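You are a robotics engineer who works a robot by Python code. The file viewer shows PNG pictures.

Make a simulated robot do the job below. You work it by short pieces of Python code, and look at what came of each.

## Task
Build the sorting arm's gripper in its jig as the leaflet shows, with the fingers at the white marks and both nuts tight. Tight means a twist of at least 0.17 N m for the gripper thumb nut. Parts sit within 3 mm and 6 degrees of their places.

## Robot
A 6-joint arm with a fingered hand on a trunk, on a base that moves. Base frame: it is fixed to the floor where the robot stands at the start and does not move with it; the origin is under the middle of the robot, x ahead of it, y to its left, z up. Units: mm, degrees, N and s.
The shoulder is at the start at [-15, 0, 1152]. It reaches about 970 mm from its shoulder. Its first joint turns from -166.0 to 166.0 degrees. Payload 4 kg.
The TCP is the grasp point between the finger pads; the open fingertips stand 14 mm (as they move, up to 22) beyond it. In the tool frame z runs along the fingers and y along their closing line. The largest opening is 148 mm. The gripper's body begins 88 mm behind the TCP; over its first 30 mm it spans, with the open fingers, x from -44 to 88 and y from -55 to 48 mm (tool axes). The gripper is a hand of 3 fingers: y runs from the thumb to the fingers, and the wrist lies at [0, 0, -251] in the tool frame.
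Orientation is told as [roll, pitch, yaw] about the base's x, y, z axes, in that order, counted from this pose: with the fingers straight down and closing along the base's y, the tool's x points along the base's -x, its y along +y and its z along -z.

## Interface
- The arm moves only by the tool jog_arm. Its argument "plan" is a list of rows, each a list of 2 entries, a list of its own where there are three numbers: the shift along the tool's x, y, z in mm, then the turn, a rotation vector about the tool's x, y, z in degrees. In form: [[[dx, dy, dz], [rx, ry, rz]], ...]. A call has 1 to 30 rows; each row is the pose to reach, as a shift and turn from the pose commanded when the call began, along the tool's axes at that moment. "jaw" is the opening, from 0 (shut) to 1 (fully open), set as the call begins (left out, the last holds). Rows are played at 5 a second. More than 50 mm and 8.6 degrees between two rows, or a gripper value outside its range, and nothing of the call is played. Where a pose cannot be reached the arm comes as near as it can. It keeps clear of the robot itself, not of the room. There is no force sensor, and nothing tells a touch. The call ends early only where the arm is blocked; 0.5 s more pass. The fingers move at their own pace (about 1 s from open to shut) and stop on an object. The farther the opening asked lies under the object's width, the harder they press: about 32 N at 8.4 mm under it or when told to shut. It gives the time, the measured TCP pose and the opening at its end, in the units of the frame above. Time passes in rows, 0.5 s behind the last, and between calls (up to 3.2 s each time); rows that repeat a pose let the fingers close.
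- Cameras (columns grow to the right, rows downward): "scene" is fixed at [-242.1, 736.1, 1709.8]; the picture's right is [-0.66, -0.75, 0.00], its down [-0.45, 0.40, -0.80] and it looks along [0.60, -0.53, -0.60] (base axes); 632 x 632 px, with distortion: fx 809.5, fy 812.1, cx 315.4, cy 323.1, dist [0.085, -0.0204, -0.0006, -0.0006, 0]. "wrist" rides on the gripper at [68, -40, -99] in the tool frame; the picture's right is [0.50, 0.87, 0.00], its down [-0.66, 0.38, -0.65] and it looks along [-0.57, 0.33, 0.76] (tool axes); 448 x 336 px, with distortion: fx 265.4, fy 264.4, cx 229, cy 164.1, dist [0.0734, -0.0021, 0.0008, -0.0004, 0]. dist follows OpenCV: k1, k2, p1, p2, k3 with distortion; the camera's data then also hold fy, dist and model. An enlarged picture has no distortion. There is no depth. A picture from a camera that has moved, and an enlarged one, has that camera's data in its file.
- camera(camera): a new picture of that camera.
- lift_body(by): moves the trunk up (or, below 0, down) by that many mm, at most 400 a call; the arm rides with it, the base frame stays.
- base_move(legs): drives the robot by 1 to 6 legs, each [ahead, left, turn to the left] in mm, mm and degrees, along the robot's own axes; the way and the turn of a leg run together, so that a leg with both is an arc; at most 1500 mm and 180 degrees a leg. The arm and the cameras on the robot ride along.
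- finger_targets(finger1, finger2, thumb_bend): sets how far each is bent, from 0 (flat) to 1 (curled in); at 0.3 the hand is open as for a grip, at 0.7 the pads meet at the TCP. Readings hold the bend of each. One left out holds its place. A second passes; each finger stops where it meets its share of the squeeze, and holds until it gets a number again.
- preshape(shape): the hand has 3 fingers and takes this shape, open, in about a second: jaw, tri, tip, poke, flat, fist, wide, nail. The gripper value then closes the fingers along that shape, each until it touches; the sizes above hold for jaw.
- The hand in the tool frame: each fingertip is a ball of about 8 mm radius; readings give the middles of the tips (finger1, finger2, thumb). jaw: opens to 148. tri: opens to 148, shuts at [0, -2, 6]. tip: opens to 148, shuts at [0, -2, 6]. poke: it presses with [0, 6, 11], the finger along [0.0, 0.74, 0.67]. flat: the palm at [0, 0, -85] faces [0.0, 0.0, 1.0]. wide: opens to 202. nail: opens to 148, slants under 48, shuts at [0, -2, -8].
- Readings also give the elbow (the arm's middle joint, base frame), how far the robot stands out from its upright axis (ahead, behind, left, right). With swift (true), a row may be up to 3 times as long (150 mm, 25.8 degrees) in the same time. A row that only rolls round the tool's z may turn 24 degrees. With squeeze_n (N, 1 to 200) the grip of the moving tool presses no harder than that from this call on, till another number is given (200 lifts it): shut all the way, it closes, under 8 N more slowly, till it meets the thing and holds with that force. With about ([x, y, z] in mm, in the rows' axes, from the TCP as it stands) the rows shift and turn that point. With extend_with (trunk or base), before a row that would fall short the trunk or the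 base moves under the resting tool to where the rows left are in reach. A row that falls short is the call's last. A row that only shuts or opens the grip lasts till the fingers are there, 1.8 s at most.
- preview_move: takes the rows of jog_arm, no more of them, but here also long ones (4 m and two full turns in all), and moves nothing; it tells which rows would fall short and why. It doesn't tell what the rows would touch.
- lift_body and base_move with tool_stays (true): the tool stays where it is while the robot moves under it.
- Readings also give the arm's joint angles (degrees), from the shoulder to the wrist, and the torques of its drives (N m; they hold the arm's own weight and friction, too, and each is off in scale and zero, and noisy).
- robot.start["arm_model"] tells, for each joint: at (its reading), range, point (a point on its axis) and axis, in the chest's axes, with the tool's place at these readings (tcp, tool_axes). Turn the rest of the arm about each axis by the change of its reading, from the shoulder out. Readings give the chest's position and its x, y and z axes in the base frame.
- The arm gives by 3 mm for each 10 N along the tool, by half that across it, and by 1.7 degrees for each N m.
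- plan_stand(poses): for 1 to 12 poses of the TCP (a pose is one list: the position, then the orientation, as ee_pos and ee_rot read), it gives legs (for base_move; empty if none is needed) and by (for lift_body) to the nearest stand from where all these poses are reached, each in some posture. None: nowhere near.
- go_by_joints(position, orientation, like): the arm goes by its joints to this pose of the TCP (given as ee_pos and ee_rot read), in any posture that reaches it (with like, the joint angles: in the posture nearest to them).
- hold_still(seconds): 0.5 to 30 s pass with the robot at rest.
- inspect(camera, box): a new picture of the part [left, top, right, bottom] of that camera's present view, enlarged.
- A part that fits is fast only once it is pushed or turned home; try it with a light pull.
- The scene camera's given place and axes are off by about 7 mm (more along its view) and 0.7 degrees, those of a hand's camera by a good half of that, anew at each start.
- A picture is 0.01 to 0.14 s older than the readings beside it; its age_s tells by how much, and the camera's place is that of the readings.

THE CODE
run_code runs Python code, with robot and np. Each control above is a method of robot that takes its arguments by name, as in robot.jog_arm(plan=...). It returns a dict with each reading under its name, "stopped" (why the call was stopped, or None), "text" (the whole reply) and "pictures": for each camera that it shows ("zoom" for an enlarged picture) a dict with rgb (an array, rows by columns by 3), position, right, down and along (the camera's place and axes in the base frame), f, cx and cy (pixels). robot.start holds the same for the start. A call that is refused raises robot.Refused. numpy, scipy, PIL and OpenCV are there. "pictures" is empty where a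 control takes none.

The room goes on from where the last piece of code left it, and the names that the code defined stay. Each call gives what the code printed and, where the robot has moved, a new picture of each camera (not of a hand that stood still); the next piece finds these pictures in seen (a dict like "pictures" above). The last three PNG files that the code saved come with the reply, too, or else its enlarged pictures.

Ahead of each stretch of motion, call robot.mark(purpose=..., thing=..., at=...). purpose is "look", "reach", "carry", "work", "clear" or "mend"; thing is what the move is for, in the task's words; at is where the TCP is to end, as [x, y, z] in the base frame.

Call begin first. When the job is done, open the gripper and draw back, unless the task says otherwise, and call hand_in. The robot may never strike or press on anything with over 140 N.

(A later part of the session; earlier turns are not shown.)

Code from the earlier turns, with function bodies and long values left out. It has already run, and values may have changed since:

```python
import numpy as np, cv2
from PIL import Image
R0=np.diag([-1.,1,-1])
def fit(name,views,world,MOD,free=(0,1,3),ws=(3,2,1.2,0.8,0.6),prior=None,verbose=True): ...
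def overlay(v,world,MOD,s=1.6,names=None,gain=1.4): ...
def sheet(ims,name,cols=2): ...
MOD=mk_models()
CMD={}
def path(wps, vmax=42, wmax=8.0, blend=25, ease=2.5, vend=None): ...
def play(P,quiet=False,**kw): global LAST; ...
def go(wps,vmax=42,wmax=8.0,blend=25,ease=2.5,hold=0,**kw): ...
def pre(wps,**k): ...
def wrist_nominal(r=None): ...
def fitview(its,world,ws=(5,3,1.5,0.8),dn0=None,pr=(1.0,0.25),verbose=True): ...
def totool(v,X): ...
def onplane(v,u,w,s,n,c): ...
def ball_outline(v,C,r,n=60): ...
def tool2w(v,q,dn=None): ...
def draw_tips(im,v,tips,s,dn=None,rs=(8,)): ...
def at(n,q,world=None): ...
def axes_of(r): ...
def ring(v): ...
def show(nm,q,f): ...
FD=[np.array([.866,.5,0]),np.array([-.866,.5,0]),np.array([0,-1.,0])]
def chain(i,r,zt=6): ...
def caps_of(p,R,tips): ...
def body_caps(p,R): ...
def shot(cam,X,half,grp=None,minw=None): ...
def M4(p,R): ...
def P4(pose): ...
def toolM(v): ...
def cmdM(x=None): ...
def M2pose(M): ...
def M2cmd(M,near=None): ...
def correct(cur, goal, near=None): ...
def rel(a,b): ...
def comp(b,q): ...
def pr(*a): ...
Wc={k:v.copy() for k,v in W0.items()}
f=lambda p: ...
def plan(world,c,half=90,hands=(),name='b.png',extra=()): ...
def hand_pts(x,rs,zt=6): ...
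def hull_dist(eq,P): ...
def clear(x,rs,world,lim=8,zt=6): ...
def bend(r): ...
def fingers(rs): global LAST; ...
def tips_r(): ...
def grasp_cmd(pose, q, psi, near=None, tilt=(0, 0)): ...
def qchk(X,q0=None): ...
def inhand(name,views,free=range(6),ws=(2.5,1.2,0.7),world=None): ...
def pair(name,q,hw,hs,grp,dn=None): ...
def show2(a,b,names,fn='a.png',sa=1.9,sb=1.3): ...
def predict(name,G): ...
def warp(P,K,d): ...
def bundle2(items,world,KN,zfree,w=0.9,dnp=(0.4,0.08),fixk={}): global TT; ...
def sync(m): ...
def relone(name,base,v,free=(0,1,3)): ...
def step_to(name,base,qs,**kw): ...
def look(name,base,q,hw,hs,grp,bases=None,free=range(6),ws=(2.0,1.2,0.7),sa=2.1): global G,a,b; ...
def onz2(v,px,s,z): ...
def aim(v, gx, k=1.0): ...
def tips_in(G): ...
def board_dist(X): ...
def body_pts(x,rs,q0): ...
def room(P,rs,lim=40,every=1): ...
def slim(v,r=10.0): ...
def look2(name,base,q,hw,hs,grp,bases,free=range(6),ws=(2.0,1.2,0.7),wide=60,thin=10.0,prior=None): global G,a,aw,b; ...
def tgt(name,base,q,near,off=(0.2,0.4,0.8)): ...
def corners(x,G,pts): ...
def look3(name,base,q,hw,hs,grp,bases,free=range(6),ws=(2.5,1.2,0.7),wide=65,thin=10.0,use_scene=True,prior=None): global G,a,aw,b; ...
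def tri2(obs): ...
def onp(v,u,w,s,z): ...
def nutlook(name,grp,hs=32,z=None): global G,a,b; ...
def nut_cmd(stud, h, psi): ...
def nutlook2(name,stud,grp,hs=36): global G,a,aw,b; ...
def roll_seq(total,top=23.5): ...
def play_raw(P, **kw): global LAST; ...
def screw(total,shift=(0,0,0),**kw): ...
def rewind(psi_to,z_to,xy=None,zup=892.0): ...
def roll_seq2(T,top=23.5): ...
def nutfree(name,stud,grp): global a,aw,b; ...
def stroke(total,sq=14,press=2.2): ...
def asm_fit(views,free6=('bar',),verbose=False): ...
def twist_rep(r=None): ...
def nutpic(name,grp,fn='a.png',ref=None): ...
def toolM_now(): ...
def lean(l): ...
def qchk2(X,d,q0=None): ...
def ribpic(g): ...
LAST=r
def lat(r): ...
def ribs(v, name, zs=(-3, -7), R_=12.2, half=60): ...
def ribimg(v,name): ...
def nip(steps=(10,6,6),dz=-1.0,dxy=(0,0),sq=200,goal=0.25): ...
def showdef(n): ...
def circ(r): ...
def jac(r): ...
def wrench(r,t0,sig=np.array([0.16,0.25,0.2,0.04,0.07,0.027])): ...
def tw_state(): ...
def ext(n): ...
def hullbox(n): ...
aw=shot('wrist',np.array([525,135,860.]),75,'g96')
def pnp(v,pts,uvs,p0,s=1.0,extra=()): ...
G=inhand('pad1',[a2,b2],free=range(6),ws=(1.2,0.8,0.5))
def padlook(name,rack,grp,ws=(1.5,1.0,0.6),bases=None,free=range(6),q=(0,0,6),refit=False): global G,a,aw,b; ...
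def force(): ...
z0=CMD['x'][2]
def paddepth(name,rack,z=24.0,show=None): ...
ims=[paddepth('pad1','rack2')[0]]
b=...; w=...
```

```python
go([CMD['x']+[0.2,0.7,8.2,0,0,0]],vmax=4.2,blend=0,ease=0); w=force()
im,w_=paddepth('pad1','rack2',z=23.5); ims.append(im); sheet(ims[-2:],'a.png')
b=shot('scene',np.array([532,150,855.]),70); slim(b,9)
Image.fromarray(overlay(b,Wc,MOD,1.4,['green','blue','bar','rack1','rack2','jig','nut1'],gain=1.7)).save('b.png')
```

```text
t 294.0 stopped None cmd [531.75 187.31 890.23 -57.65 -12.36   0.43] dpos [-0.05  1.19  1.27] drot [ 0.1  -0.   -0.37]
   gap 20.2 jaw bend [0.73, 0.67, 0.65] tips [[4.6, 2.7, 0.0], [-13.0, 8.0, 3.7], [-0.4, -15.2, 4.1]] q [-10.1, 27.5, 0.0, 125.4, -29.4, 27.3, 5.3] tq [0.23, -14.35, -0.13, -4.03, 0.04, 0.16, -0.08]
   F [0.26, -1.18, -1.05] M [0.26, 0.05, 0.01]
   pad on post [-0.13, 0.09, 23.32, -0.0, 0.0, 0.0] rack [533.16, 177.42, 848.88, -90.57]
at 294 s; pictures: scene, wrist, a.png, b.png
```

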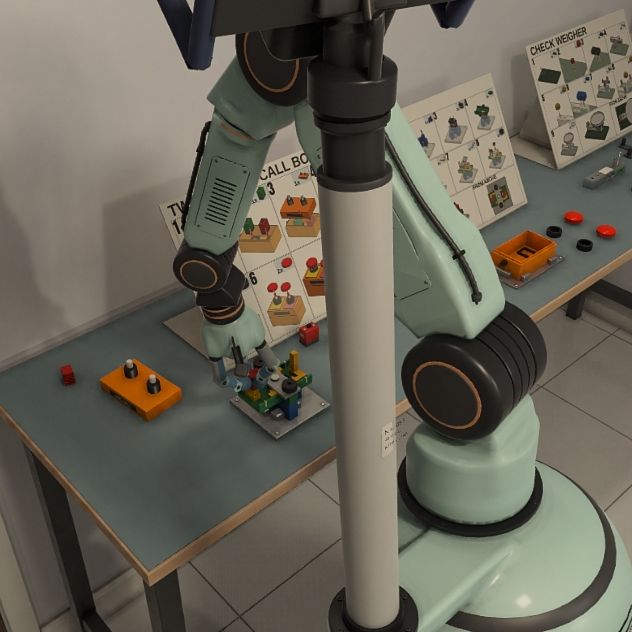

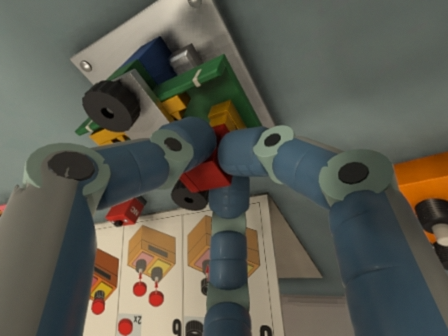

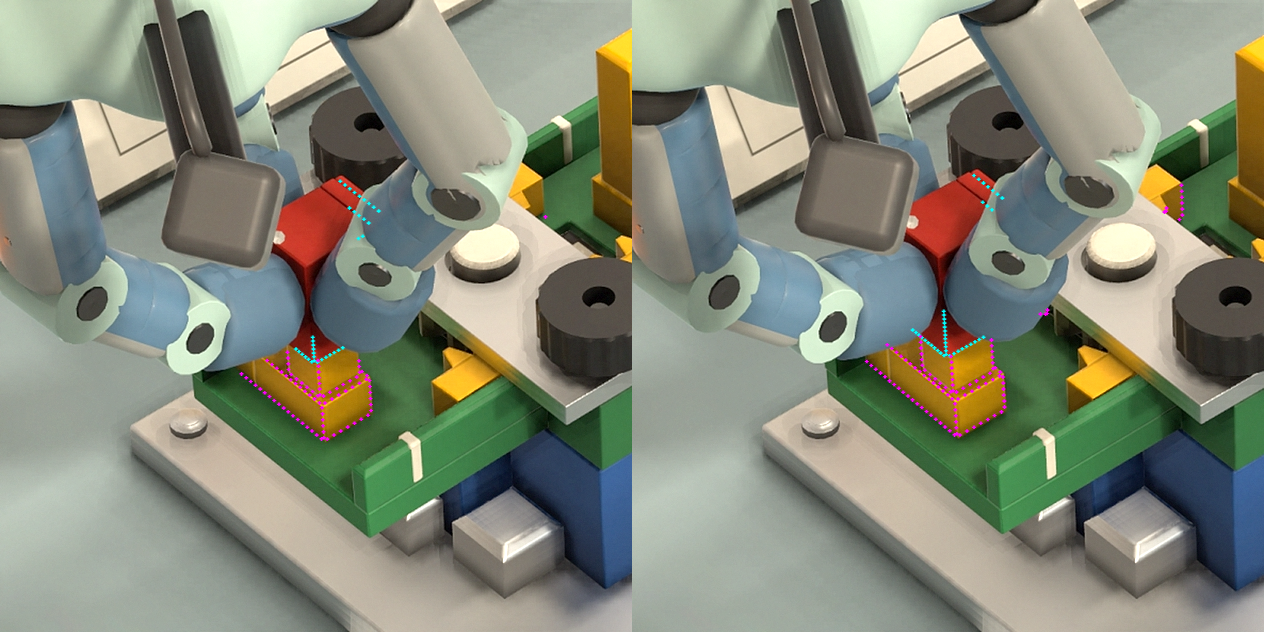

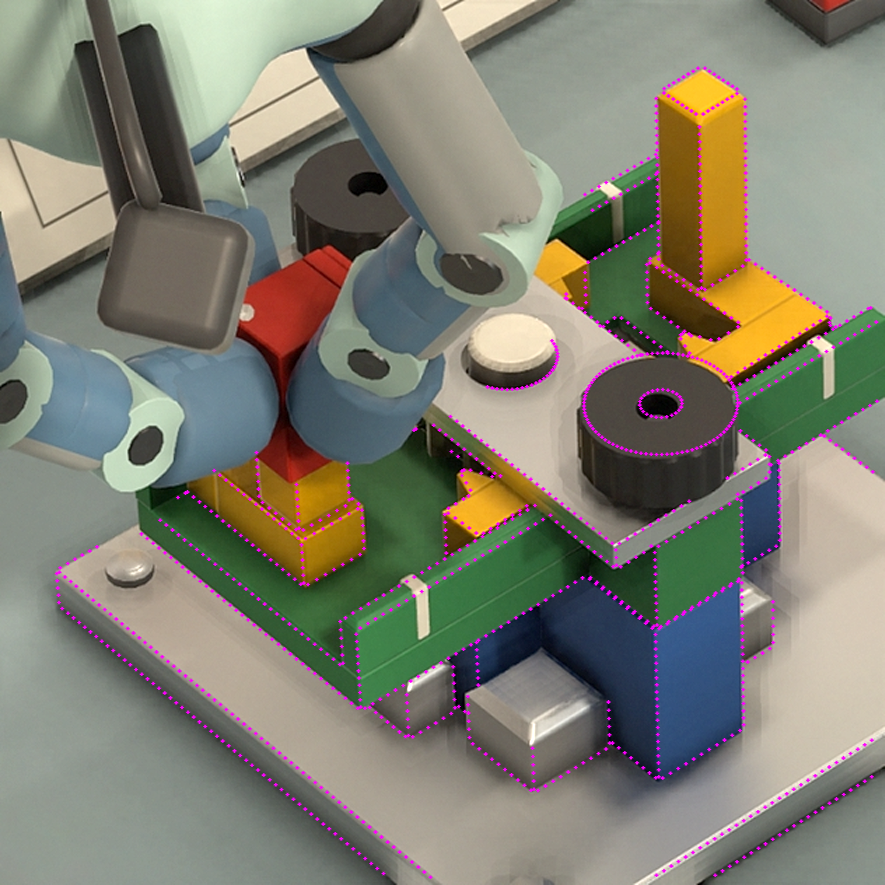

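```python
Wc['rack2']=w_['rack2'].copy(); Wc['pad1']=comp(Wc['rack2'],[0,0,22.8])
GQ2=[10,0,22.3]
gx=grasp_cmd(Wc['pad2'],GQ2,90,near=-100); pr(gx)
hov=gx+[-0.5,-0.5,2.5,0,0,0]; c=CMD['x'].copy()
wps=[c+[0,3,38,0,0,0],[650,270,935,-80,-4,0],[hov[0]-8,hov[1]-4,880,hov[3]+4,0,0],hov]
P=path(wps,vmax=44,wmax=8.2,blend=25)
with np.printoptions(precision=1,suppress=True):
    Q=qchk(P)
    for x,q in zip(P,Q): print(x,q,clear(x,[28]*3,{k:Wc[k] for k in ('rack1','rack2','bar','pad1','pad2','green')},lim=9))
print(clear(c,[28]*3,{k:Wc[k] for k in ('rack1','rack2','bar','pad1','pad2','green')},lim=15))
room(P,[28]*3,lim=60)
pre(wps,vmax=44,wmax=8.2,blend=25)
hv2=grasp_cmd(comp(Wc['rack1'],[0,0,22.8]),[11,0,20.5],90,near=-170); pr(hv2)
print(clear(hv2,[25]*3,{k:Wc[k] for k in ('bar','pad1','green')},lim=15)); room([hv2],[25]*3,lim=60)
```

```text
[809.82, 354.96, 823.25, -105.32, 0.0, 0.0]
[531.7 188.3 903.2 -57.6 -12.4   0.4] [-10.2  25.7 125.8 -28.4  28.4   3.8   0. ] [('f1', {}), ('f2', {'pad1': 7.4}), ('th', {})]
[541.3 196.6 926.9 -59.4 -11.7   0.4] [-10.8  23.2 123.8 -23.9  32.3   1.2   0. ] [('f1', {}), ('f2', {}), ('th', {})]
[574.7 219.2 930.7 -65.8  -9.3   0.3] [-11.6  25.7 116.9 -17.9  35.2   2.5   0. ] [('f1', {}), ('f2', {}), ('th', {})]
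[608.4 241.9 932.6 -72.1  -6.9   0.2] [-12.3  28.8 109.7 -13.   38.2   4.9   0. ] [('f1', {}), ('f2', {}), ('th', {})]
[642.2 264.4 933.7 -78.4  -4.6   0. ] [-12.8  32.4 102.   -8.8  41.4   8.1   0. ] [('f1', {}), ('f2', {}), ('th', {})]
[676.6 284.2 925.3 -83.8  -3.3   0. ] [-13.4  37.3  93.6  -6.5  44.4  12.    0. ] [('f1', {}), ('f2', {}), ('th', {})]
[710.8 302.3 912.9 -88.6  -2.4   0. ] [-14.   43.   84.4  -5.   47.7  16.1   0. ] [('f1', {}), ('f2', {}), ('th', {})]
[745.  320.5 900.5 -93.4  -1.5   0. ] [-14.5  49.2  73.9  -3.7  51.8  20.2   0. ] [('f1', {}), ('f2', {}), ('th', {})]
[779.2 338.7 888.  -98.2  -0.6   0. ] [-14.9  56.2  61.3  -2.4  57.   24.5   0. ] [('f1', {}), ('f2', {}), ('th', {})]
[ 803.8  351.7  861.  -102.7   -0.     0. ] [-15.1  64.1  49.5  -1.7  60.9  28.8   0. ] [('f1', {}), ('f2', {}), ('th', {})]
[ 807.9  353.7  835.4 -104.6    0.     0. ] [-15.2  67.8  46.2  -1.7  60.5  30.7   0. ] [('f1', {'pad2': 6.8}), ('f2', {}), ('th', {})]
[ 809.3  354.5  825.8 -105.3    0.     0. ] [-15.2  69.2  44.8  -1.7  60.4  31.4   0. ] [('f1', {'pad2': 7.3}), ('f2', {'pad2': 8.6}), ('th', {})]
[('f1', {'green': 14.7}), ('f2', {'rack2': 10.4, 'pad1': 7.1}), ('th', {'rack2': 12.1, 'pad1': 8.7})]
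[532.0, 188.0, 903.0, -58.0, -12.0, 0.0] [-10.0, 26.0, 126.0, -28.0, 28.0, 4.0] {}
[541.0, 197.0, 927.0, -59.0, -12.0, 0.0] [-11.0, 23.0, 124.0, -24.0, 32.0, 1.0] {}
[575.0, 219.0, 931.0, -66.0, -9.0, 0.0] [-12.0, 26.0, 117.0, -18.0, 35.0, 3.0] {}
[608.0, 242.0, 933.0, -72.0, -7.0, 0.0] [-12.0, 29.0, 110.0, -13.0, 38.0, 5.0] {}
[642.0, 264.0, 934.0, -78.0, -5.0, 0.0] [-13.0, 32.0, 102.0, -9.0, 41.0, 8.0] {}
[677.0, 284.0, 925.0, -84.0, -3.0, 0.0] [-13.0, 37.0, 94.0, -7.0, 44.0, 12.0] {}
[711.0, 302.0, 913.0, -89.0, -2.0, 0.0] [-14.0, 43.0, 84.0, -5.0, 48.0, 16.0] {}
[745.0, 321.0, 900.0, -93.0, -1.0, 0.0] [-14.0, 49.0, 74.0, -4.0, 52.0, 20.0] {}
[779.0, 339.0, 888.0, -98.0, -1.0, 0.0] [-15.0, 56.0, 61.0, -2.0, 57.0, 25.0] {}
[804.0, 352.0, 861.0, -103.0, -0.0, 0.0] [-15.0, 64.0, 49.0, -2.0, 61.0, 29.0] {}
[808.0, 354.0, 835.0, -105.0, 0.0, 0.0] [-15.0, 68.0, 46.0, -2.0, 60.0, 31.0] {'wrist/w': 59}
[809.0, 354.0, 826.0, -105.0, 0.0, 0.0] [-15.0, 69.0, 45.0, -2.0, 60.0, 31.0] {'wrist/w': 58}
[809.0, 354.0, 826.0, -105.0, 0.0, 0.0] [-15.0, 69.0, 45.0, -2.0, 60.0, 31.0] {'wrist/w': 58}
12 rows; every row is in reach
fingertips at the last pose, as now bent (base frame): [[814.0, 358.0, 826.0], [815.0, 339.0, 822.0], [796.0, 357.0, 822.0]]
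[534.88, 104.54, 892.23, -177.02, 0.37, 0.11]
[('f1', {}), ('f2', {}), ('th', {'bar': 14.4, 'pad1': 12.7})]
[535.0, 105.0, 892.0, -177.0, 0.0, 0.0] [10.0, 27.0, 126.0, 4.0, 22.0, 74.0] {}
[535.0, 105.0, 892.0, -177.0, 0.0, 0.0] [10.0, 27.0, 126.0, 4.0, 22.0, 74.0] {}
at 294 s; pictures: scene, wrist
```

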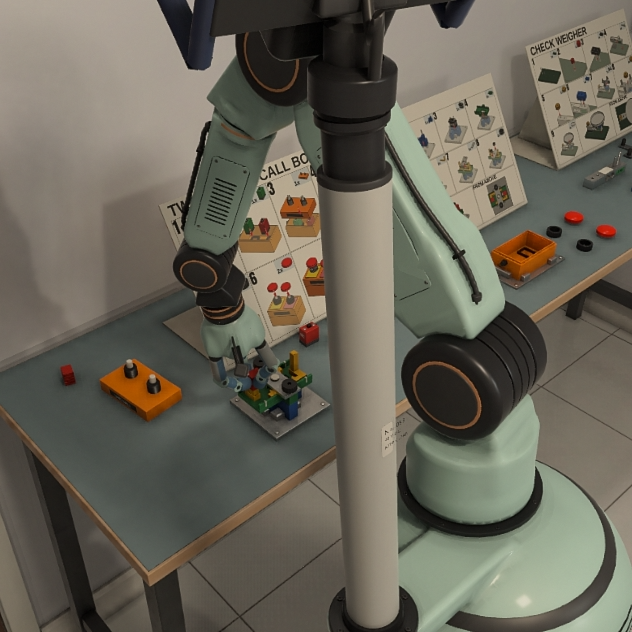

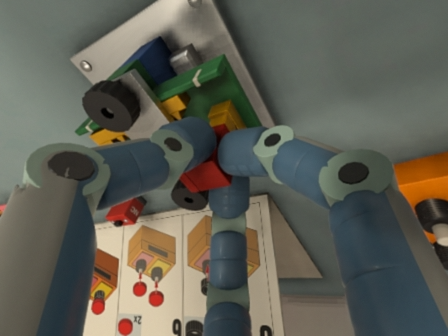

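```python
robot.mark(purpose='clear',thing='first finger pad',at=(CMD['x'][:3]+[0,3,38]).round(1).tolist())
play([CMD['x'].copy()],jaw=0.29); tips_r(); w=force()
t=np.array(LAST['fingertips']); rr=[t[i]@FD[i] for i in range(3)]
assert min(rr)>26 and max(rr)<33 and abs(w[2])<3
a0=shot('wrist',at('pad1',[2,0,12],Wc),32,'g104'); aw0=shot('wrist',at('pad1',[0,0,-15],Wc),70,'g104'); b0=shot('scene',at('pad1',[2,0,0],Wc),36)
robot.mark(purpose='reach',thing='second finger pad',at=gx[:3].round(1).tolist())
go(wps,vmax=44,wmax=8.2,blend=25)
a,b=pair('pad2',[2,0,14],32,36,'g105'); slim(a,9.5); slim(b,9.5)
w0=Wc['pad2'].copy()
fit('pad2',[a],Wc,MOD,free=(0,1,3),ws=(3,2,1.2,0.7)); pw=Wc['pad2'].copy()
pr('scene',w0,'wrist',pw,'tool',toolM(a)[:3,3])
Gw=np.linalg.inv(toolM(a))@P4(pw); pr('tool in part',M2pose(np.linalg.inv(Gw)@M4([0,0,0],R0))); tips_in(Gw)
show2(a,b,['pad2'],sa=2.0)
bs=shot('scene',np.array([532,140,860.]),70)
Image.fromarray(overlay(bs,Wc,MOD,1.4,['green','blue','bar','rack1','rack2','jig','nut1','pad1'],gain=1.7)).save('b.png')
```

```text
t 295.1 stopped None cmd [531.75 187.31 890.23 -57.65 -12.36   0.43] dpos [-0.15  1.29  1.27] drot [ 0.1  -0.   -0.47]
   gap 42.8 jaw bend [0.6, 0.58, 0.58] tips [[24.1, 13.5, 4.8], [-25.8, 14.9, 5.4], [-0.6, -28.5, 6.4]] q [-10.1, 27.5, 0.0, 125.4, -29.4, 27.3, 5.3] tq [-0.26, -14.35, -0.05, -3.91, 0.0, 0.24, -0.04]
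   r [27.62, 29.79, 28.5] z [4.8, 5.4, 6.4]
   F [-0.11, -0.58, -0.65] M [0.1, 0.0, 0.01]
t 298.0 stopped None cmd [ 809.32  354.46  825.75 -105.32    0.      0.  ] dpos [ 1.78 -0.06  1.05] drot [-0.07  0.12 -0.18]
   gap 42.6 jaw bend [0.58, 0.58, 0.58] tips [[26.8, 14.8, 6.1], [-25.8, 14.9, 5.4], [-0.6, -28.5, 6.4]] q [-15.2, 70.0, 0.0, 43.0, -1.8, 61.7, 31.6] tq [-1.04, -24.21, -0.04, -6.95, 0.1, -0.04, 0.01]
pad2 [818.85, 353.4, 800.95, 163.77, 0.0, 0.0] n 119 mad 0.121
scene [819.47, 352.31, 800.95, 164.68, 0.0, 0.0] wrist [818.85, 353.4, 800.95, 163.77, 0.0, 0.0] tool [810.21, 354.43, 826.28]
tool in part [8.58, 1.42, 25.32, 90.82, 0.05, -0.05]
tips in part [-5.83, -25.58, 19.19] [-6.68, 27.01, 19.93] [37.08, 2.44, 18.95]
at 298 s; pictures: scene, wrist, a.png, b.png
```

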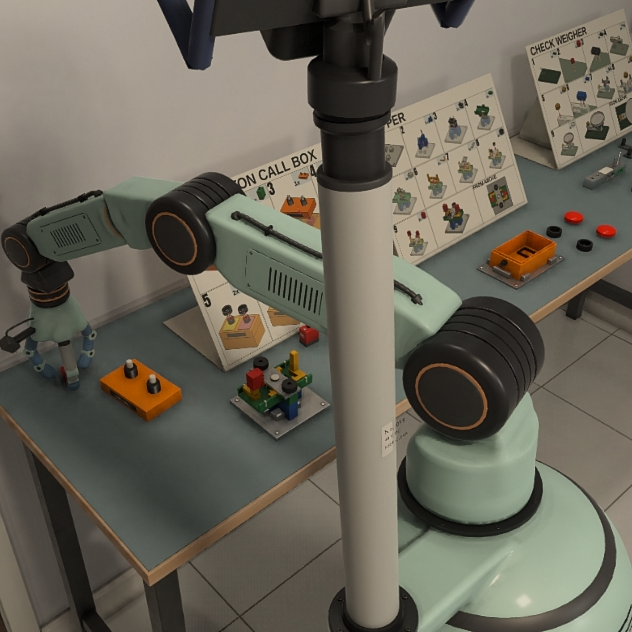

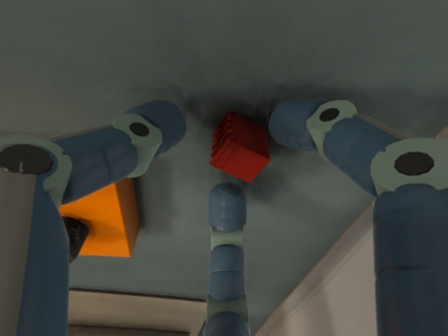

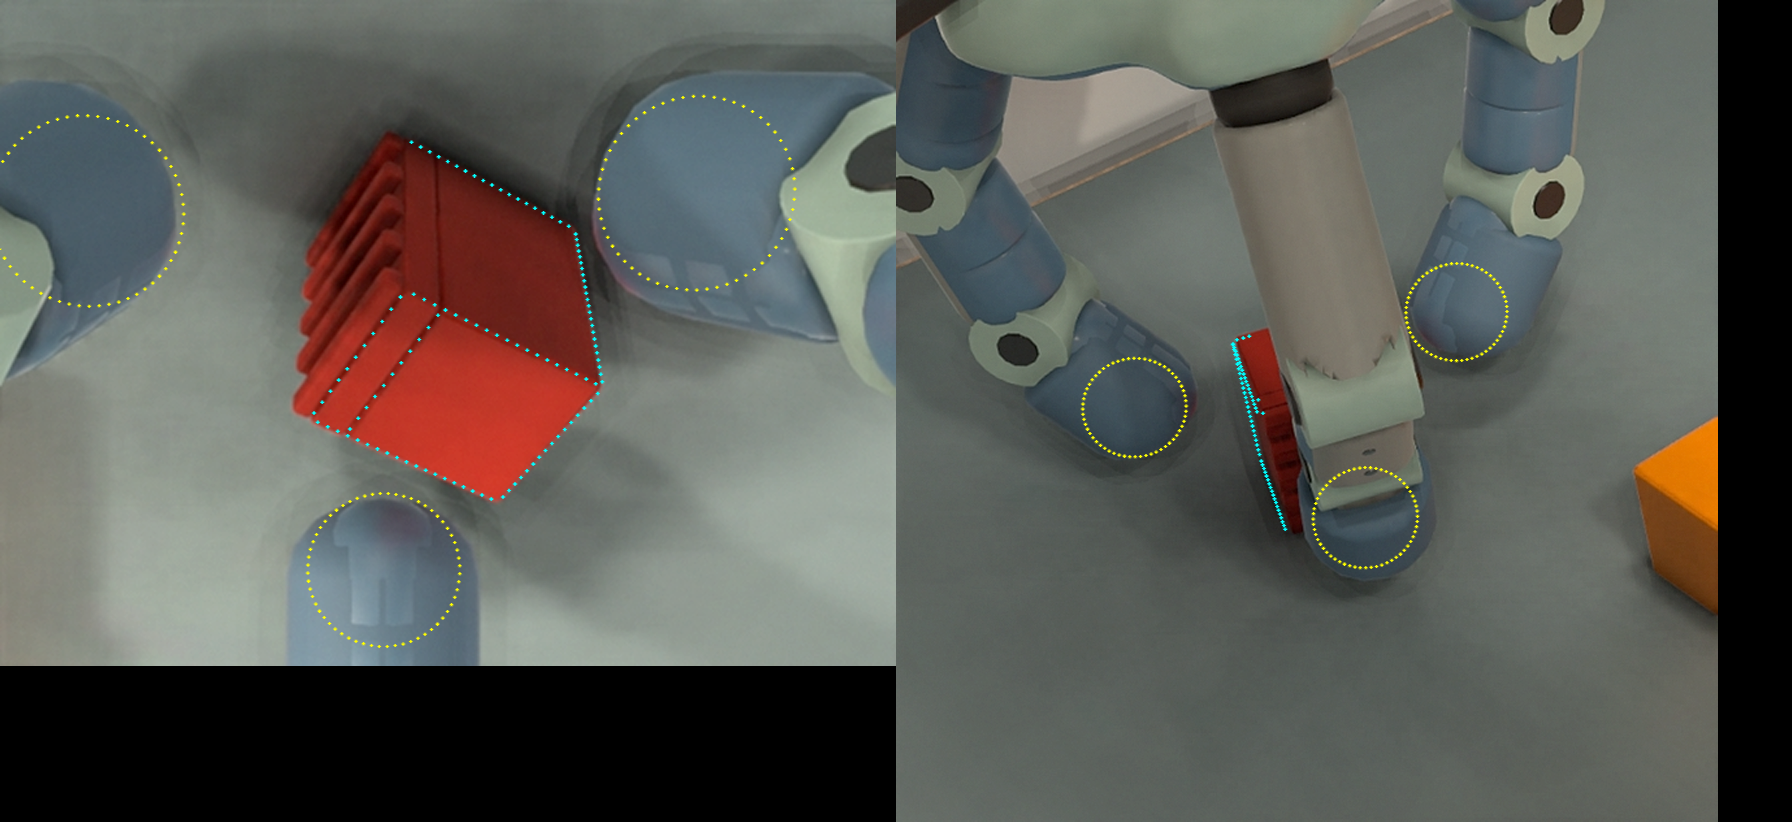

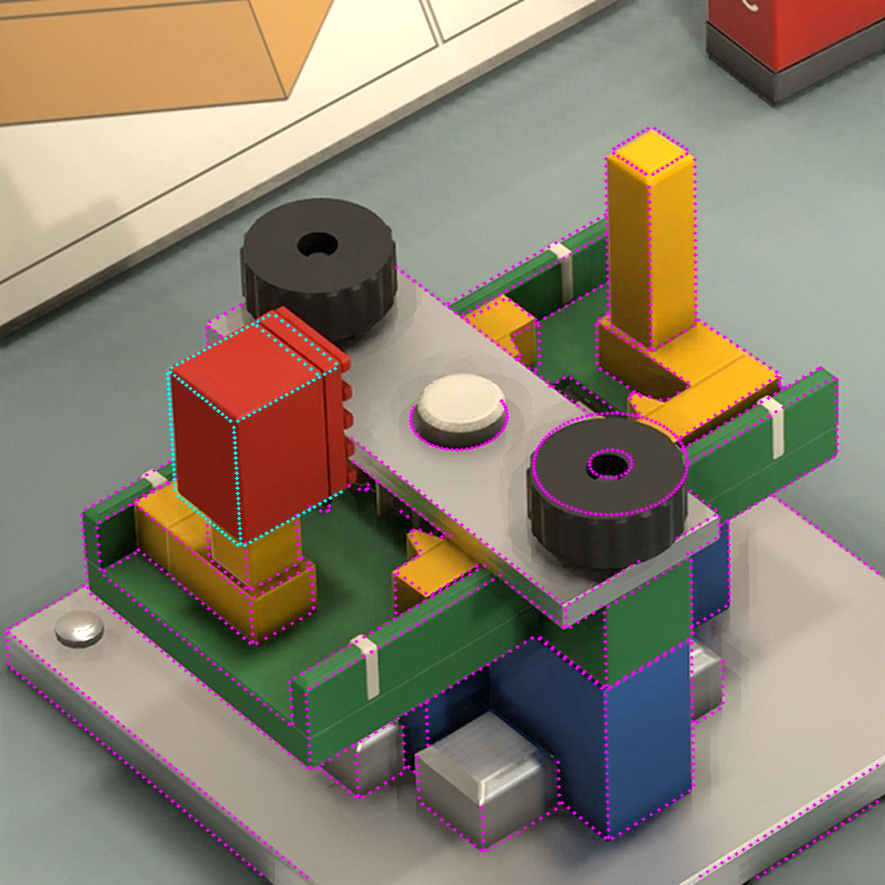

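```python
w_=dict(Wc); w_['pad2']=pw.copy()
fit('pad2',[a],w_,MOD,free=(0,1,2,3),ws=(1.5,1.0,0.6))
G2=np.linalg.inv(toolM(a))@P4(w_['pad2']); pr('tool in part (z free)',M2pose(np.linalg.inv(G2)@M4([0,0,0],R0)))
z=robot.inspect(camera='scene',box=[388,195,478,265])['pictures']['zoom']
im=cv2.resize(z['rgb'],None,fx=2,fy=2,interpolation=cv2.INTER_CUBIC); Image.fromarray((255*np.clip(im/255*1.6,0,1)**0.85).astype(np.uint8)).save('a.png')
# depth bias of the wrist fit, from the seated first pad
w_=dict(Wc); slim(a0,9.5); slim(aw0,9.5); slim(bs,9.5)
for n in ('green','rack2','rack1','blue'): fit(n,[bs],Wc,MOD,free=(0,1,3),ws=(1.5,1.0,0.6))
Wc['pad1']=comp(Wc['rack2'],[0,0,22.8]); fit('pad1',[bs],Wc,MOD,free=(0,1,3),ws=(1.5,1.0,0.6)); pr('pad1 on rack2',rel(Wc['pad1'],Wc['rack2']))
for n in ('rack1','rack2'): pr(n,rel(Wc[n],Wc['green']))
w_=dict(Wc); fitview([(aw0,['green','bar','rack2','nut1','nut2']),(a0,['green','bar','rack2','nut1','nut2'])],w_,ws=(2,1.2,0.7),pr=(1.2,0.1))
fit('pad1',[a0],w_,MOD,free=range(6),ws=(1.5,1.0,0.6)); pr('wrist only',rel(w_['pad1'],w_['rack2']))
Image.fromarray(overlay(a0,w_,MOD,2.0,['pad1','rack2','green'],gain=1.9)).save('b.png')
```

```text
pad2 [818.31, 354.35, 802.16, 163.95, 0.0, 0.0] n 119 mad 0.048
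tool in part (z free) [7.8, 2.16, 24.12, 90.63, 0.05, -0.05]
green [532.18, 135.59, 842.41, -89.72, -0.29, 0.29] n 405 mad 0.122
rack2 [532.93, 176.94, 848.88, -89.52, 0.0, 0.0] n 128 mad 0.074
rack1 [535.05, 93.99, 848.86, 92.65, 0.37, 0.11] n 211 mad 0.084
blue [532.9, 135.41, 809.53, -90.16, -0.24, -0.2] n 109 mad 0.089
pad1 [533.27, 176.79, 871.68, -89.56, 0.0, 0.0] n 159 mad 0.067
pad1 on rack2 [0.15, 0.34, 22.8, -0.04, 0.0, 0.0]
rack1 [41.64, 2.63, 6.25, -177.63, 0.19, 0.66]
rack2 [-41.31, 0.92, 6.69, 0.2, 0.3, 0.29]
view offset [0.68, 0.06, 0.8, 0.05, 0.1, 0.03] [('green', 307, 0.22), ('bar', 65, 0.19), ('rack2', 115, 0.27), ('nut1', 41, 0.46), ('nut2', 118, 0.19), ('green', 142, 0.16), ('bar', 37, 0.07), ('rack2', 117, 0.15), ('nut2', 116, 0.11)]
pad1 [532.0, 177.84, 873.83, -90.91, -0.83, -0.05] n 159 mad 0.087
wrist only [-0.9, -0.92, 24.95, -1.39, 0.05, -0.83]
at 298 s; pictures: a.png, b.png
```

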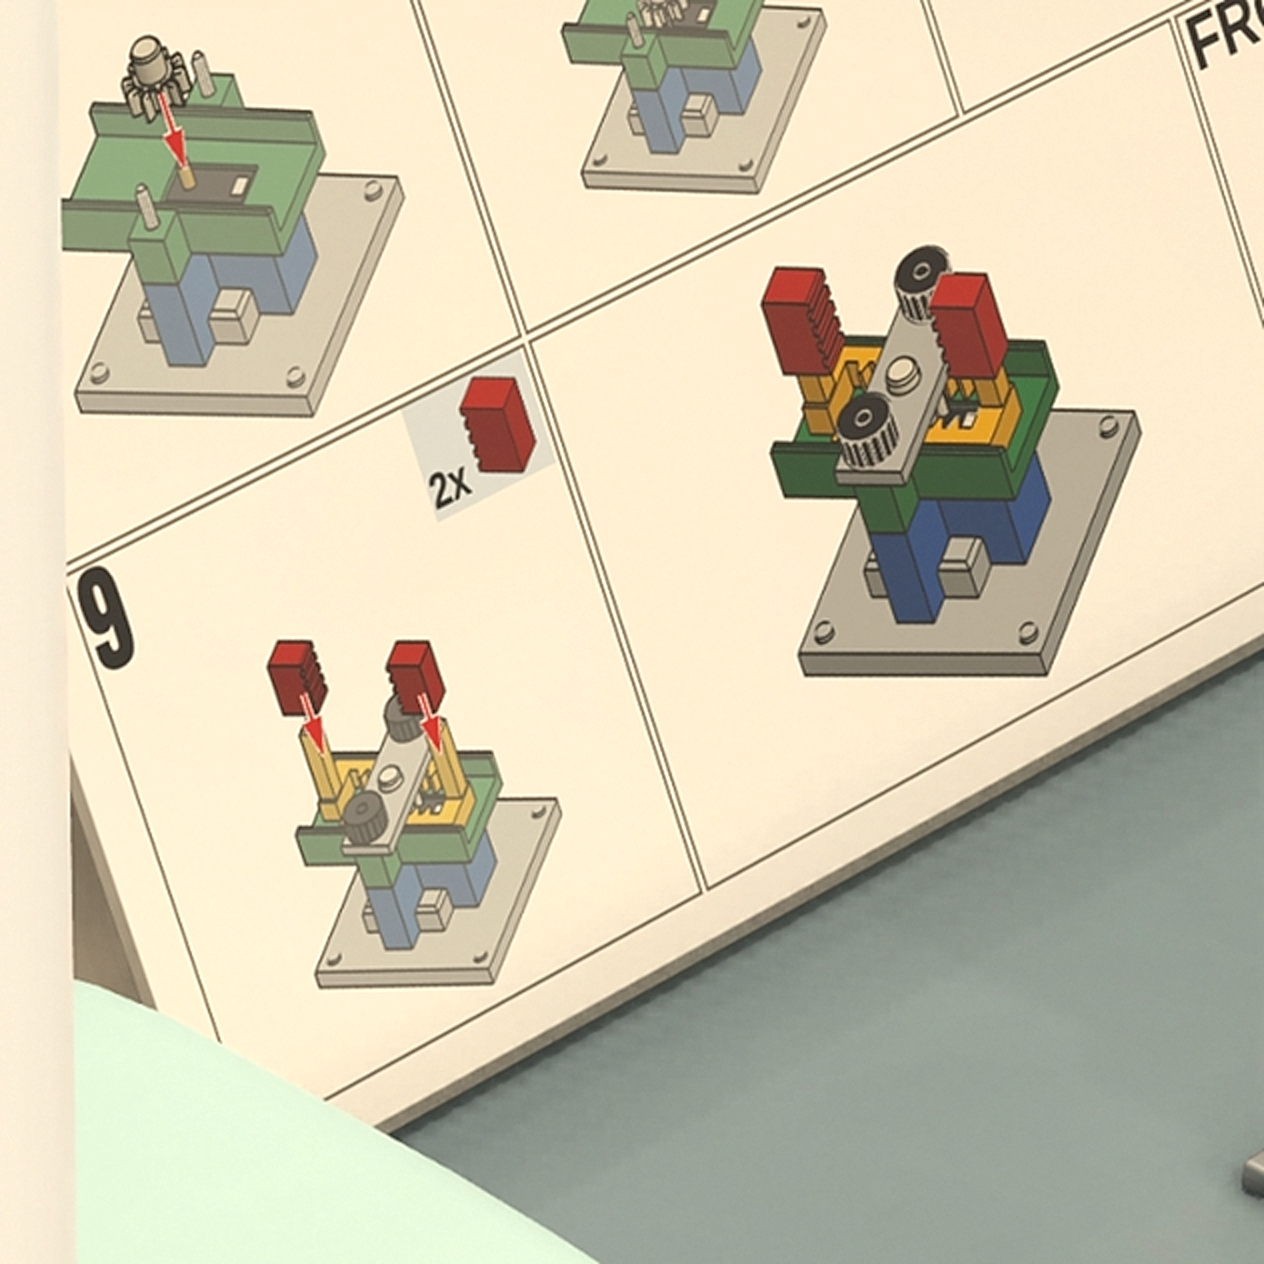

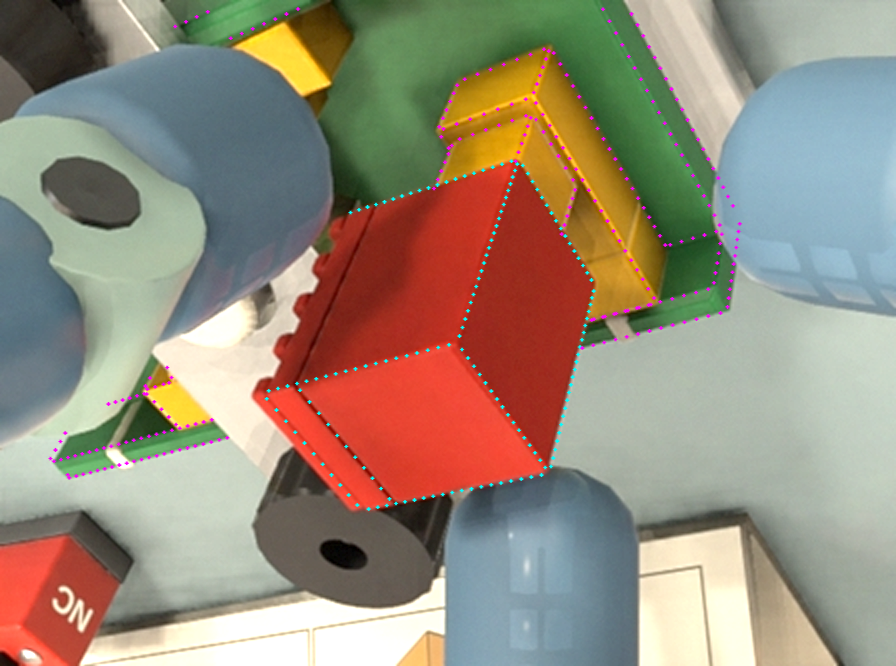

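```python
play([CMD['x']+[-0.8,1.5,-3.3,-0.7,0,0]])
play([CMD['x'].copy(),CMD['x']+[0,0,0.3,0,0,0]],jaw=0.0,squeeze_n=14)
a,b=pair('pad2',[2,0,14],30,36,'g106'); slim(a,8.6); slim(b,8.6)
Wc['pad2']=pw.copy(); tips_r(); pr('lat',lat(LAST))
sheet([overlay(a,Wc,MOD,2.0,['pad2'],gain=1.9),overlay(b,Wc,MOD,1.3,['pad2'],gain=1.9)],'a.png')
```

```text
t 298.4 stopped None cmd [ 808.52  355.96  822.45 -106.02    0.      0.  ] dpos [ 1.78 -1.46  0.75] drot [-0.07  0.12  0.12]
   gap 42.6 jaw bend [0.58, 0.58, 0.58] tips [[26.8, 14.8, 6.1], [-25.8, 14.9, 5.4], [-0.6, -28.5, 6.4]] q [-15.2, 70.2, 0.0, 43.0, -1.8, 61.4, 32.2] tq [-0.72, -24.56, 0.02, -7.32, 0.02, -0.03, -0.05]
t 300.5 stopped None cmd [ 808.52  355.96  822.75 -106.02    0.      0.  ] dpos [ 1.58 -1.16  0.65] drot [-0.07  0.12  0.12]
   gap 13.5 jaw bend [0.67, 0.66, 0.68] tips [[13.0, 5.9, 4.6], [-14.0, 7.2, 4.7], [0.6, -9.4, 4.3]] q [-15.3, 70.1, 0.0, 43.2, -1.8, 61.3, 32.2] tq [-0.46, -24.13, 0.0, -7.19, 0.1, 0.06, -0.03]
   r [14.21, 15.72, 9.4] z [4.6, 4.7, 4.3]
lat [-1.39, 0.76, 0.6]
at 301 s; pictures: scene, wrist, a.png
```

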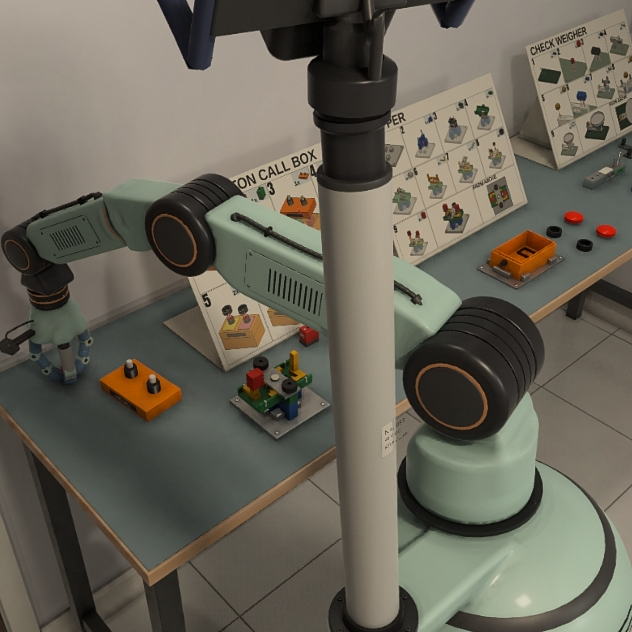

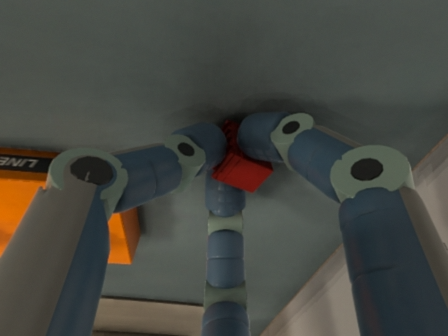

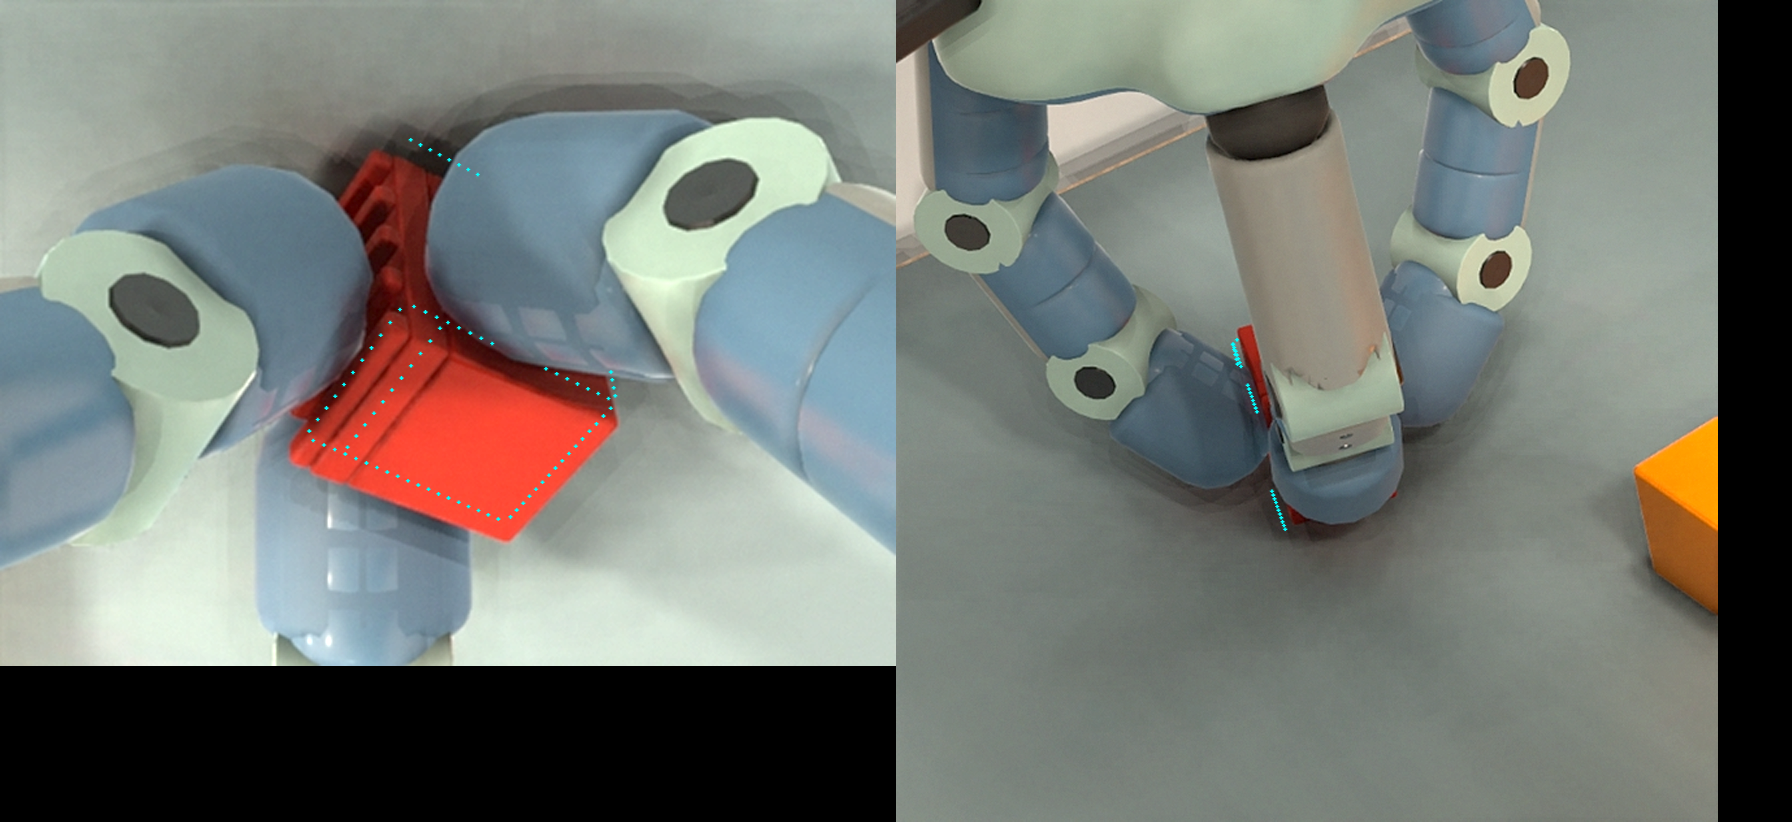

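```python
pts=[[-8.3,-8.3,25.2],[-8.3,8.3,25.2],[8.3,-8.3,25.2],[8.3,8.3,25.2],[12.1,-8.3,0]]
uvs=[[618,422],[508,541],[450,355],[347,484],[395,157]]
Wc['pad2']=pnp(a,pts,uvs,pw.copy(),2.0)
G=inhand('pad2',[a],free=range(6),ws=(1.2,0.8,0.5)); tips_in(G)
# take out the depth bias of the wrist fit
camp=np.array([68,-40,-99.]); ctr=(G@np.r_[2,0,14,1])[:3]; G[:3,3]+=0.018*(ctr-camp); tips_in(G); pr('  tool in part',M2pose(np.linalg.inv(G)@M4([0,0,0],R0)))
Image.fromarray(overlay(a,Wc,MOD,2.0,['pad2'],gain=1.9)).save('a.png')
hv=tgt('pad2','rack1',[0,0,45.3+5],near=-170,off=(0.4,0.3,0.8)); seat=tgt('pad2','rack1',[0,0,22.8],near=-170,off=(0.4,0.3,0.8)); pr(hv,seat)
c=CMD['x'].copy()
wps=[c+[-6,-3,75,-3,0,0],[640,270,945,-135,0,0],np.r_[hv[0]+12,hv[1]+45,948,hv[3]+8,hv[4:]],np.r_[hv[0],hv[1]+2,hv[2]+16,hv[3:]],hv]
P=path(wps,vmax=38,wmax=7,blend=30)
rs=[14.5,15.5,9.5]
with np.printoptions(precision=1,suppress=True):
    Q=qchk(P+[seat])
    for x,q in zip(P+[seat],Q): print(x,q,corners(x,G,np.array([[0,0,0.]]))[0],clear(x,rs,{k:Wc[k] for k in ('rack1','pad1','bar','green')},lim=14))
room(P+[seat],rs,lim=50)
pre(wps+[seat],vmax=38,wmax=7,blend=30)
```

```text
pnp [818.36, 352.12, 802.02, 164.1, 1.41, 3.03] res 2.258504224580122
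pad2 [817.63, 353.16, 803.51, 163.31, 1.13, 3.31] n 88 mad 0.046
  tool in part [9.78, 0.22, 19.01, 90.72, 0.18, 3.45]
tips in part [3.78, -12.84, 14.72] [2.14, 14.14, 14.8] [18.91, -0.25, 14.15]
tips in part [4.76, -14.06, 16.54] [3.12, 12.92, 16.63] [19.89, -1.47, 15.97]
  tool in part [10.76, -1.0, 20.83, 90.72, 0.18, 3.45]
[535.29, 104.03, 919.25, -176.62, -3.08, 0.14] [535.23, 104.21, 891.75, -176.62, -3.08, 0.14]
[ 807.6  355.5  834.1 -106.5    0.     0. ] [-15.3  68.   46.   -1.7  60.5  32.7   0. ] [816.4 351.8 812.6] [('f1', {}), ('f2', {}), ('th', {})]
[ 805.6  354.5  859.6 -107.5    0.     0. ] [-15.3  64.8  48.2  -1.7  61.4  33.8   0. ] [814.3 350.6 838.1] [('f1', {}), ('f2', {}), ('th', {})]
[ 796.1  349.7  892.7 -109.8    0.     0. ] [-15.2  59.4  53.8  -1.7  61.3  36.    0. ] [804.7 345.5 871.3] [('f1', {}), ('f2', {}), ('th', {})]
[ 768.1  335.4  907.8 -114.5    0.     0. ] [-14.7  52.3  65.9  -1.8  56.2  40.3   0. ] [776.3 330.5 886.3] [('f1', {}), ('f2', {}), ('th', {})]
[ 737.4  319.7  916.7 -119.4    0.     0. ] [-14.   46.4  76.6  -1.8  51.4  44.7   0. ] [745.2 314.2 895.2] [('f1', {}), ('f2', {}), ('th', {})]
[ 706.8  304.1  925.6 -124.3    0.     0. ] [-13.3  41.   85.9  -1.8  47.5  48.9   0. ] [714.  297.9 904.1] [('f1', {}), ('f2', {}), ('th', {})]
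[ 676.2  288.5  934.5 -129.2    0.     0. ] [-12.4  36.1  94.2  -1.8  44.2  53.    0. ] [682.8 281.7 913. ] [('f1', {}), ('f2', {}), ('th', {})]
[ 646.4  270.9  942.4 -134.6   -0.1    0. ] [-11.3  31.5 101.6  -1.9  41.3  57.4   0. ] [652.4 263.5 920.9] [('f1', {}), ('f2', {}), ('th', {})]
[ 623.3  248.1  945.5 -141.1   -0.6    0. ] [ -9.4  28.2 107.3  -2.4  38.9  62.5   0. ] [628.4 239.9 924.1] [('f1', {}), ('f2', {}), ('th', {})]
[ 605.2  224.6  946.1 -147.6   -1.2    0.1] [ -7.2  25.9 111.7  -3.1  36.9  67.4   0. ] [609.4 215.7 924.9] [('f1', {}), ('f2', {}), ('th', {})]
[ 587.3  201.2  946.7 -154.1   -1.8    0.1] [ -4.8  23.7 115.8  -3.9  35.   72.3   0. ] [590.4 191.6 925.5] [('f1', {}), ('f2', {}), ('th', {})]
[ 569.3  177.7  947.3 -160.6   -2.4    0.1] [ -2.2  21.7 119.6  -4.7  33.2  76.9   0. ] [571.4 167.6 926.2] [('f1', {}), ('f2', {}), ('th', {})]
[ 552.2  153.   946.7 -167.2   -2.9    0.1] [  0.9  20.1 122.9  -5.4  31.4  81.    0. ] [553.2 142.5 925.8] [('f1', {}), ('f2', {}), ('th', {})]
[ 539.9  122.4  940.  -173.6   -3.1    0.1] [  5.3  19.9 125.1  -5.2  29.2  83.1   0. ] [539.8 111.7 919.1] [('f1', {}), ('f2', {}), ('th', {})]
[ 535.3  105.1  927.7 -176.6   -3.1    0.1] [  7.9  21.4 125.8  -5.1  26.9  83.5   0. ] [534.7  94.4 906.8] [('f1', {}), ('f2', {}), ('th', {})]
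[ 535.3  104.   919.3 -176.6   -3.1    0.1] [  8.   22.6 125.9  -5.3  25.6  83.6   0. ] [534.7  93.4 898.4] [('f1', {'rack1': 13.1}), ('f2', {'rack1': 13.0}), ('th', {'rack1': 14.0})]
[ 535.2  104.2  891.8 -176.6   -3.1    0.1] [  7.9  26.5 125.9  -6.2  21.7  84.7   0. ] [534.7  93.5 870.9] [('f1', {'rack1': 0.2}), ('f2', {'rack1': -0.2}), ('th', {'rack1': 6.6, 'pad1': 12.7})]
[808.0, 356.0, 834.0, -106.0, 0.0, 0.0] [-15.0, 68.0, 46.0, -2.0, 60.0, 33.0] {}
[806.0, 354.0, 860.0, -107.0, 0.0, 0.0] [-15.0, 65.0, 48.0, -2.0, 61.0, 34.0] {}
[796.0, 350.0, 893.0, -110.0, 0.0, 0.0] [-15.0, 59.0, 54.0, -2.0, 61.0, 36.0] {}
[768.0, 335.0, 908.0, -115.0, 0.0, 0.0] [-15.0, 52.0, 66.0, -2.0, 56.0, 40.0] {}
[737.0, 320.0, 917.0, -119.0, 0.0, 0.0] [-14.0, 46.0, 77.0, -2.0, 51.0, 45.0] {}
[707.0, 304.0, 926.0, -124.0, 0.0, 0.0] [-13.0, 41.0, 86.0, -2.0, 47.0, 49.0] {}
[676.0, 288.0, 934.0, -129.0, 0.0, 0.0] [-12.0, 36.0, 94.0, -2.0, 44.0, 53.0] {}
[646.0, 271.0, 942.0, -135.0, -0.0, 0.0] [-11.0, 31.0, 102.0, -2.0, 41.0, 57.0] {}
[623.0, 248.0, 946.0, -141.0, -1.0, 0.0] [-9.0, 28.0, 107.0, -2.0, 39.0, 62.0] {}
[605.0, 225.0, 946.0, -148.0, -1.0, 0.0] [-7.0, 26.0, 112.0, -3.0, 37.0, 67.0] {}
[587.0, 201.0, 947.0, -154.0, -2.0, 0.0] [-5.0, 24.0, 116.0, -4.0, 35.0, 72.0] {}
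[569.0, 178.0, 947.0, -161.0, -2.0, 0.0] [-2.0, 22.0, 120.0, -5.0, 33.0, 77.0] {}
[552.0, 153.0, 947.0, -167.0, -3.0, 0.0] [1.0, 20.0, 123.0, -5.0, 31.0, 81.0] {}
[540.0, 122.0, 940.0, -174.0, -3.0, 0.0] [5.0, 20.0, 125.0, -5.0, 29.0, 83.0] {}
[535.0, 105.0, 928.0, -177.0, -3.0, 0.0] [8.0, 21.0, 126.0, -5.0, 27.0, 84.0] {}
[535.0, 104.0, 919.0, -177.0, -3.0, 0.0] [8.0, 23.0, 126.0, -5.0, 26.0, 84.0] {}
[535.0, 104.0, 892.0, -177.0, -3.0, 0.0] [8.0, 27.0, 126.0, -6.0, 22.0, 85.0] {}
[535.0, 104.0, 892.0, -177.0, -3.0, 0.0] [8.0, 27.0, 126.0, -6.0, 22.0, 85.0] {}
16 rows; every row is in reach
fingertips at the last pose, as now bent (base frame): [[549.0, 99.0, 889.0], [522.0, 96.0, 889.0], [535.0, 113.0, 889.0]]
at 301 s; pictures: scene, wrist, a.png
```

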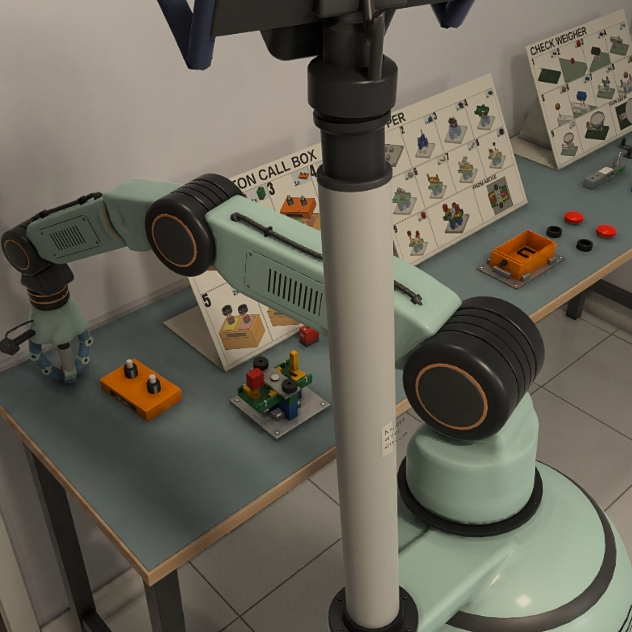

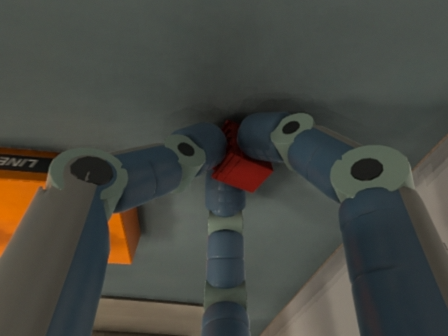

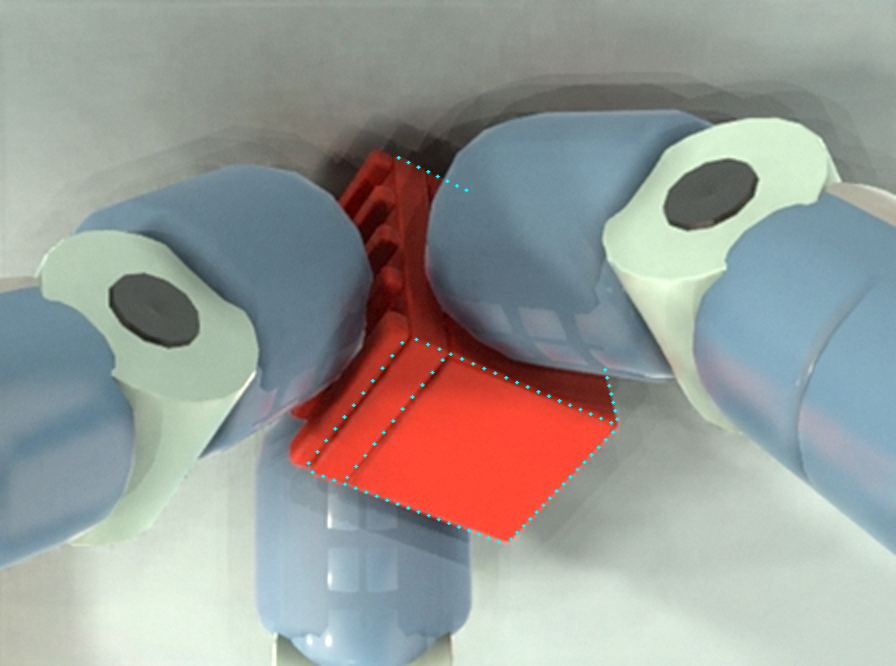

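```python
robot.mark(purpose='carry',thing='second finger pad',at=(seat[:3]+[0.4,0.3,0.8]).round(1).tolist())
go(wps,vmax=38,wmax=7,blend=30)
predict('pad2',G); tips_r()
padlook('pad2','rack1','g107',ws=(2.0,1.2,0.6),refit=True)
Image.fromarray(overlay(aw,Wc,MOD,2.0,['green','bar','rack1','nut1','nut2','pad2'])).save('b.png')
```

```text
t 304.1 stopped None cmd [ 535.29  104.03  919.25 -176.62   -3.08    0.14] dpos [-1.09  0.07  1.55] drot [-0.44  0.16 -0.07]
   gap 12.8 jaw bend [0.67, 0.66, 0.68] tips [[13.1, 7.0, 4.7], [-14.0, 7.2, 4.7], [0.2, -8.0, 4.1]] q [7.7, 22.3, 0.0, 125.7, -6.1, 26.3, 84.9] tq [0.23, -13.31, 0.0, -4.66, -0.01, -0.06, 0.01]
   r [14.84, 15.72, 8.0] z [4.7, 4.7, 4.1]
green [532.06, 135.87, 842.41, -89.44, -0.29, 0.29] n 138 mad 0.131
rack1 [535.14, 94.01, 848.86, 92.65, 0.37, 0.11] n 163 mad 0.064
view offset [0.06, -0.75, -0.57, 0.04, -0.02, 0.17] [('green', 161, 0.37), ('bar', 193, 0.17), ('rack1', 210, 0.33), ('nut1', 30, 0.27), ('nut2', 84, 0.5), ('green', 19, 0.11), ('bar', 14, 0.07), ('rack1', 111, 0.21)]
rel (wrist) [-1.22, -0.07, 51.29, 0.74, 0.04, -0.73]
pad2 [535.74, 92.88, 900.95, 93.23, 0.81, 0.88] n 177 mad 0.084
rel (both) [-0.81, -0.46, 52.1, 0.57, 0.75, -0.48]
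  tool in part [10.75, 0.61, 18.34, 90.27, -0.47, 4.11]
tips in part [3.49, -12.56, 14.25] [3.16, 14.54, 14.05] [18.43, 0.41, 13.67]
at 304 s; pictures: scene, wrist, a.png, b.png
```

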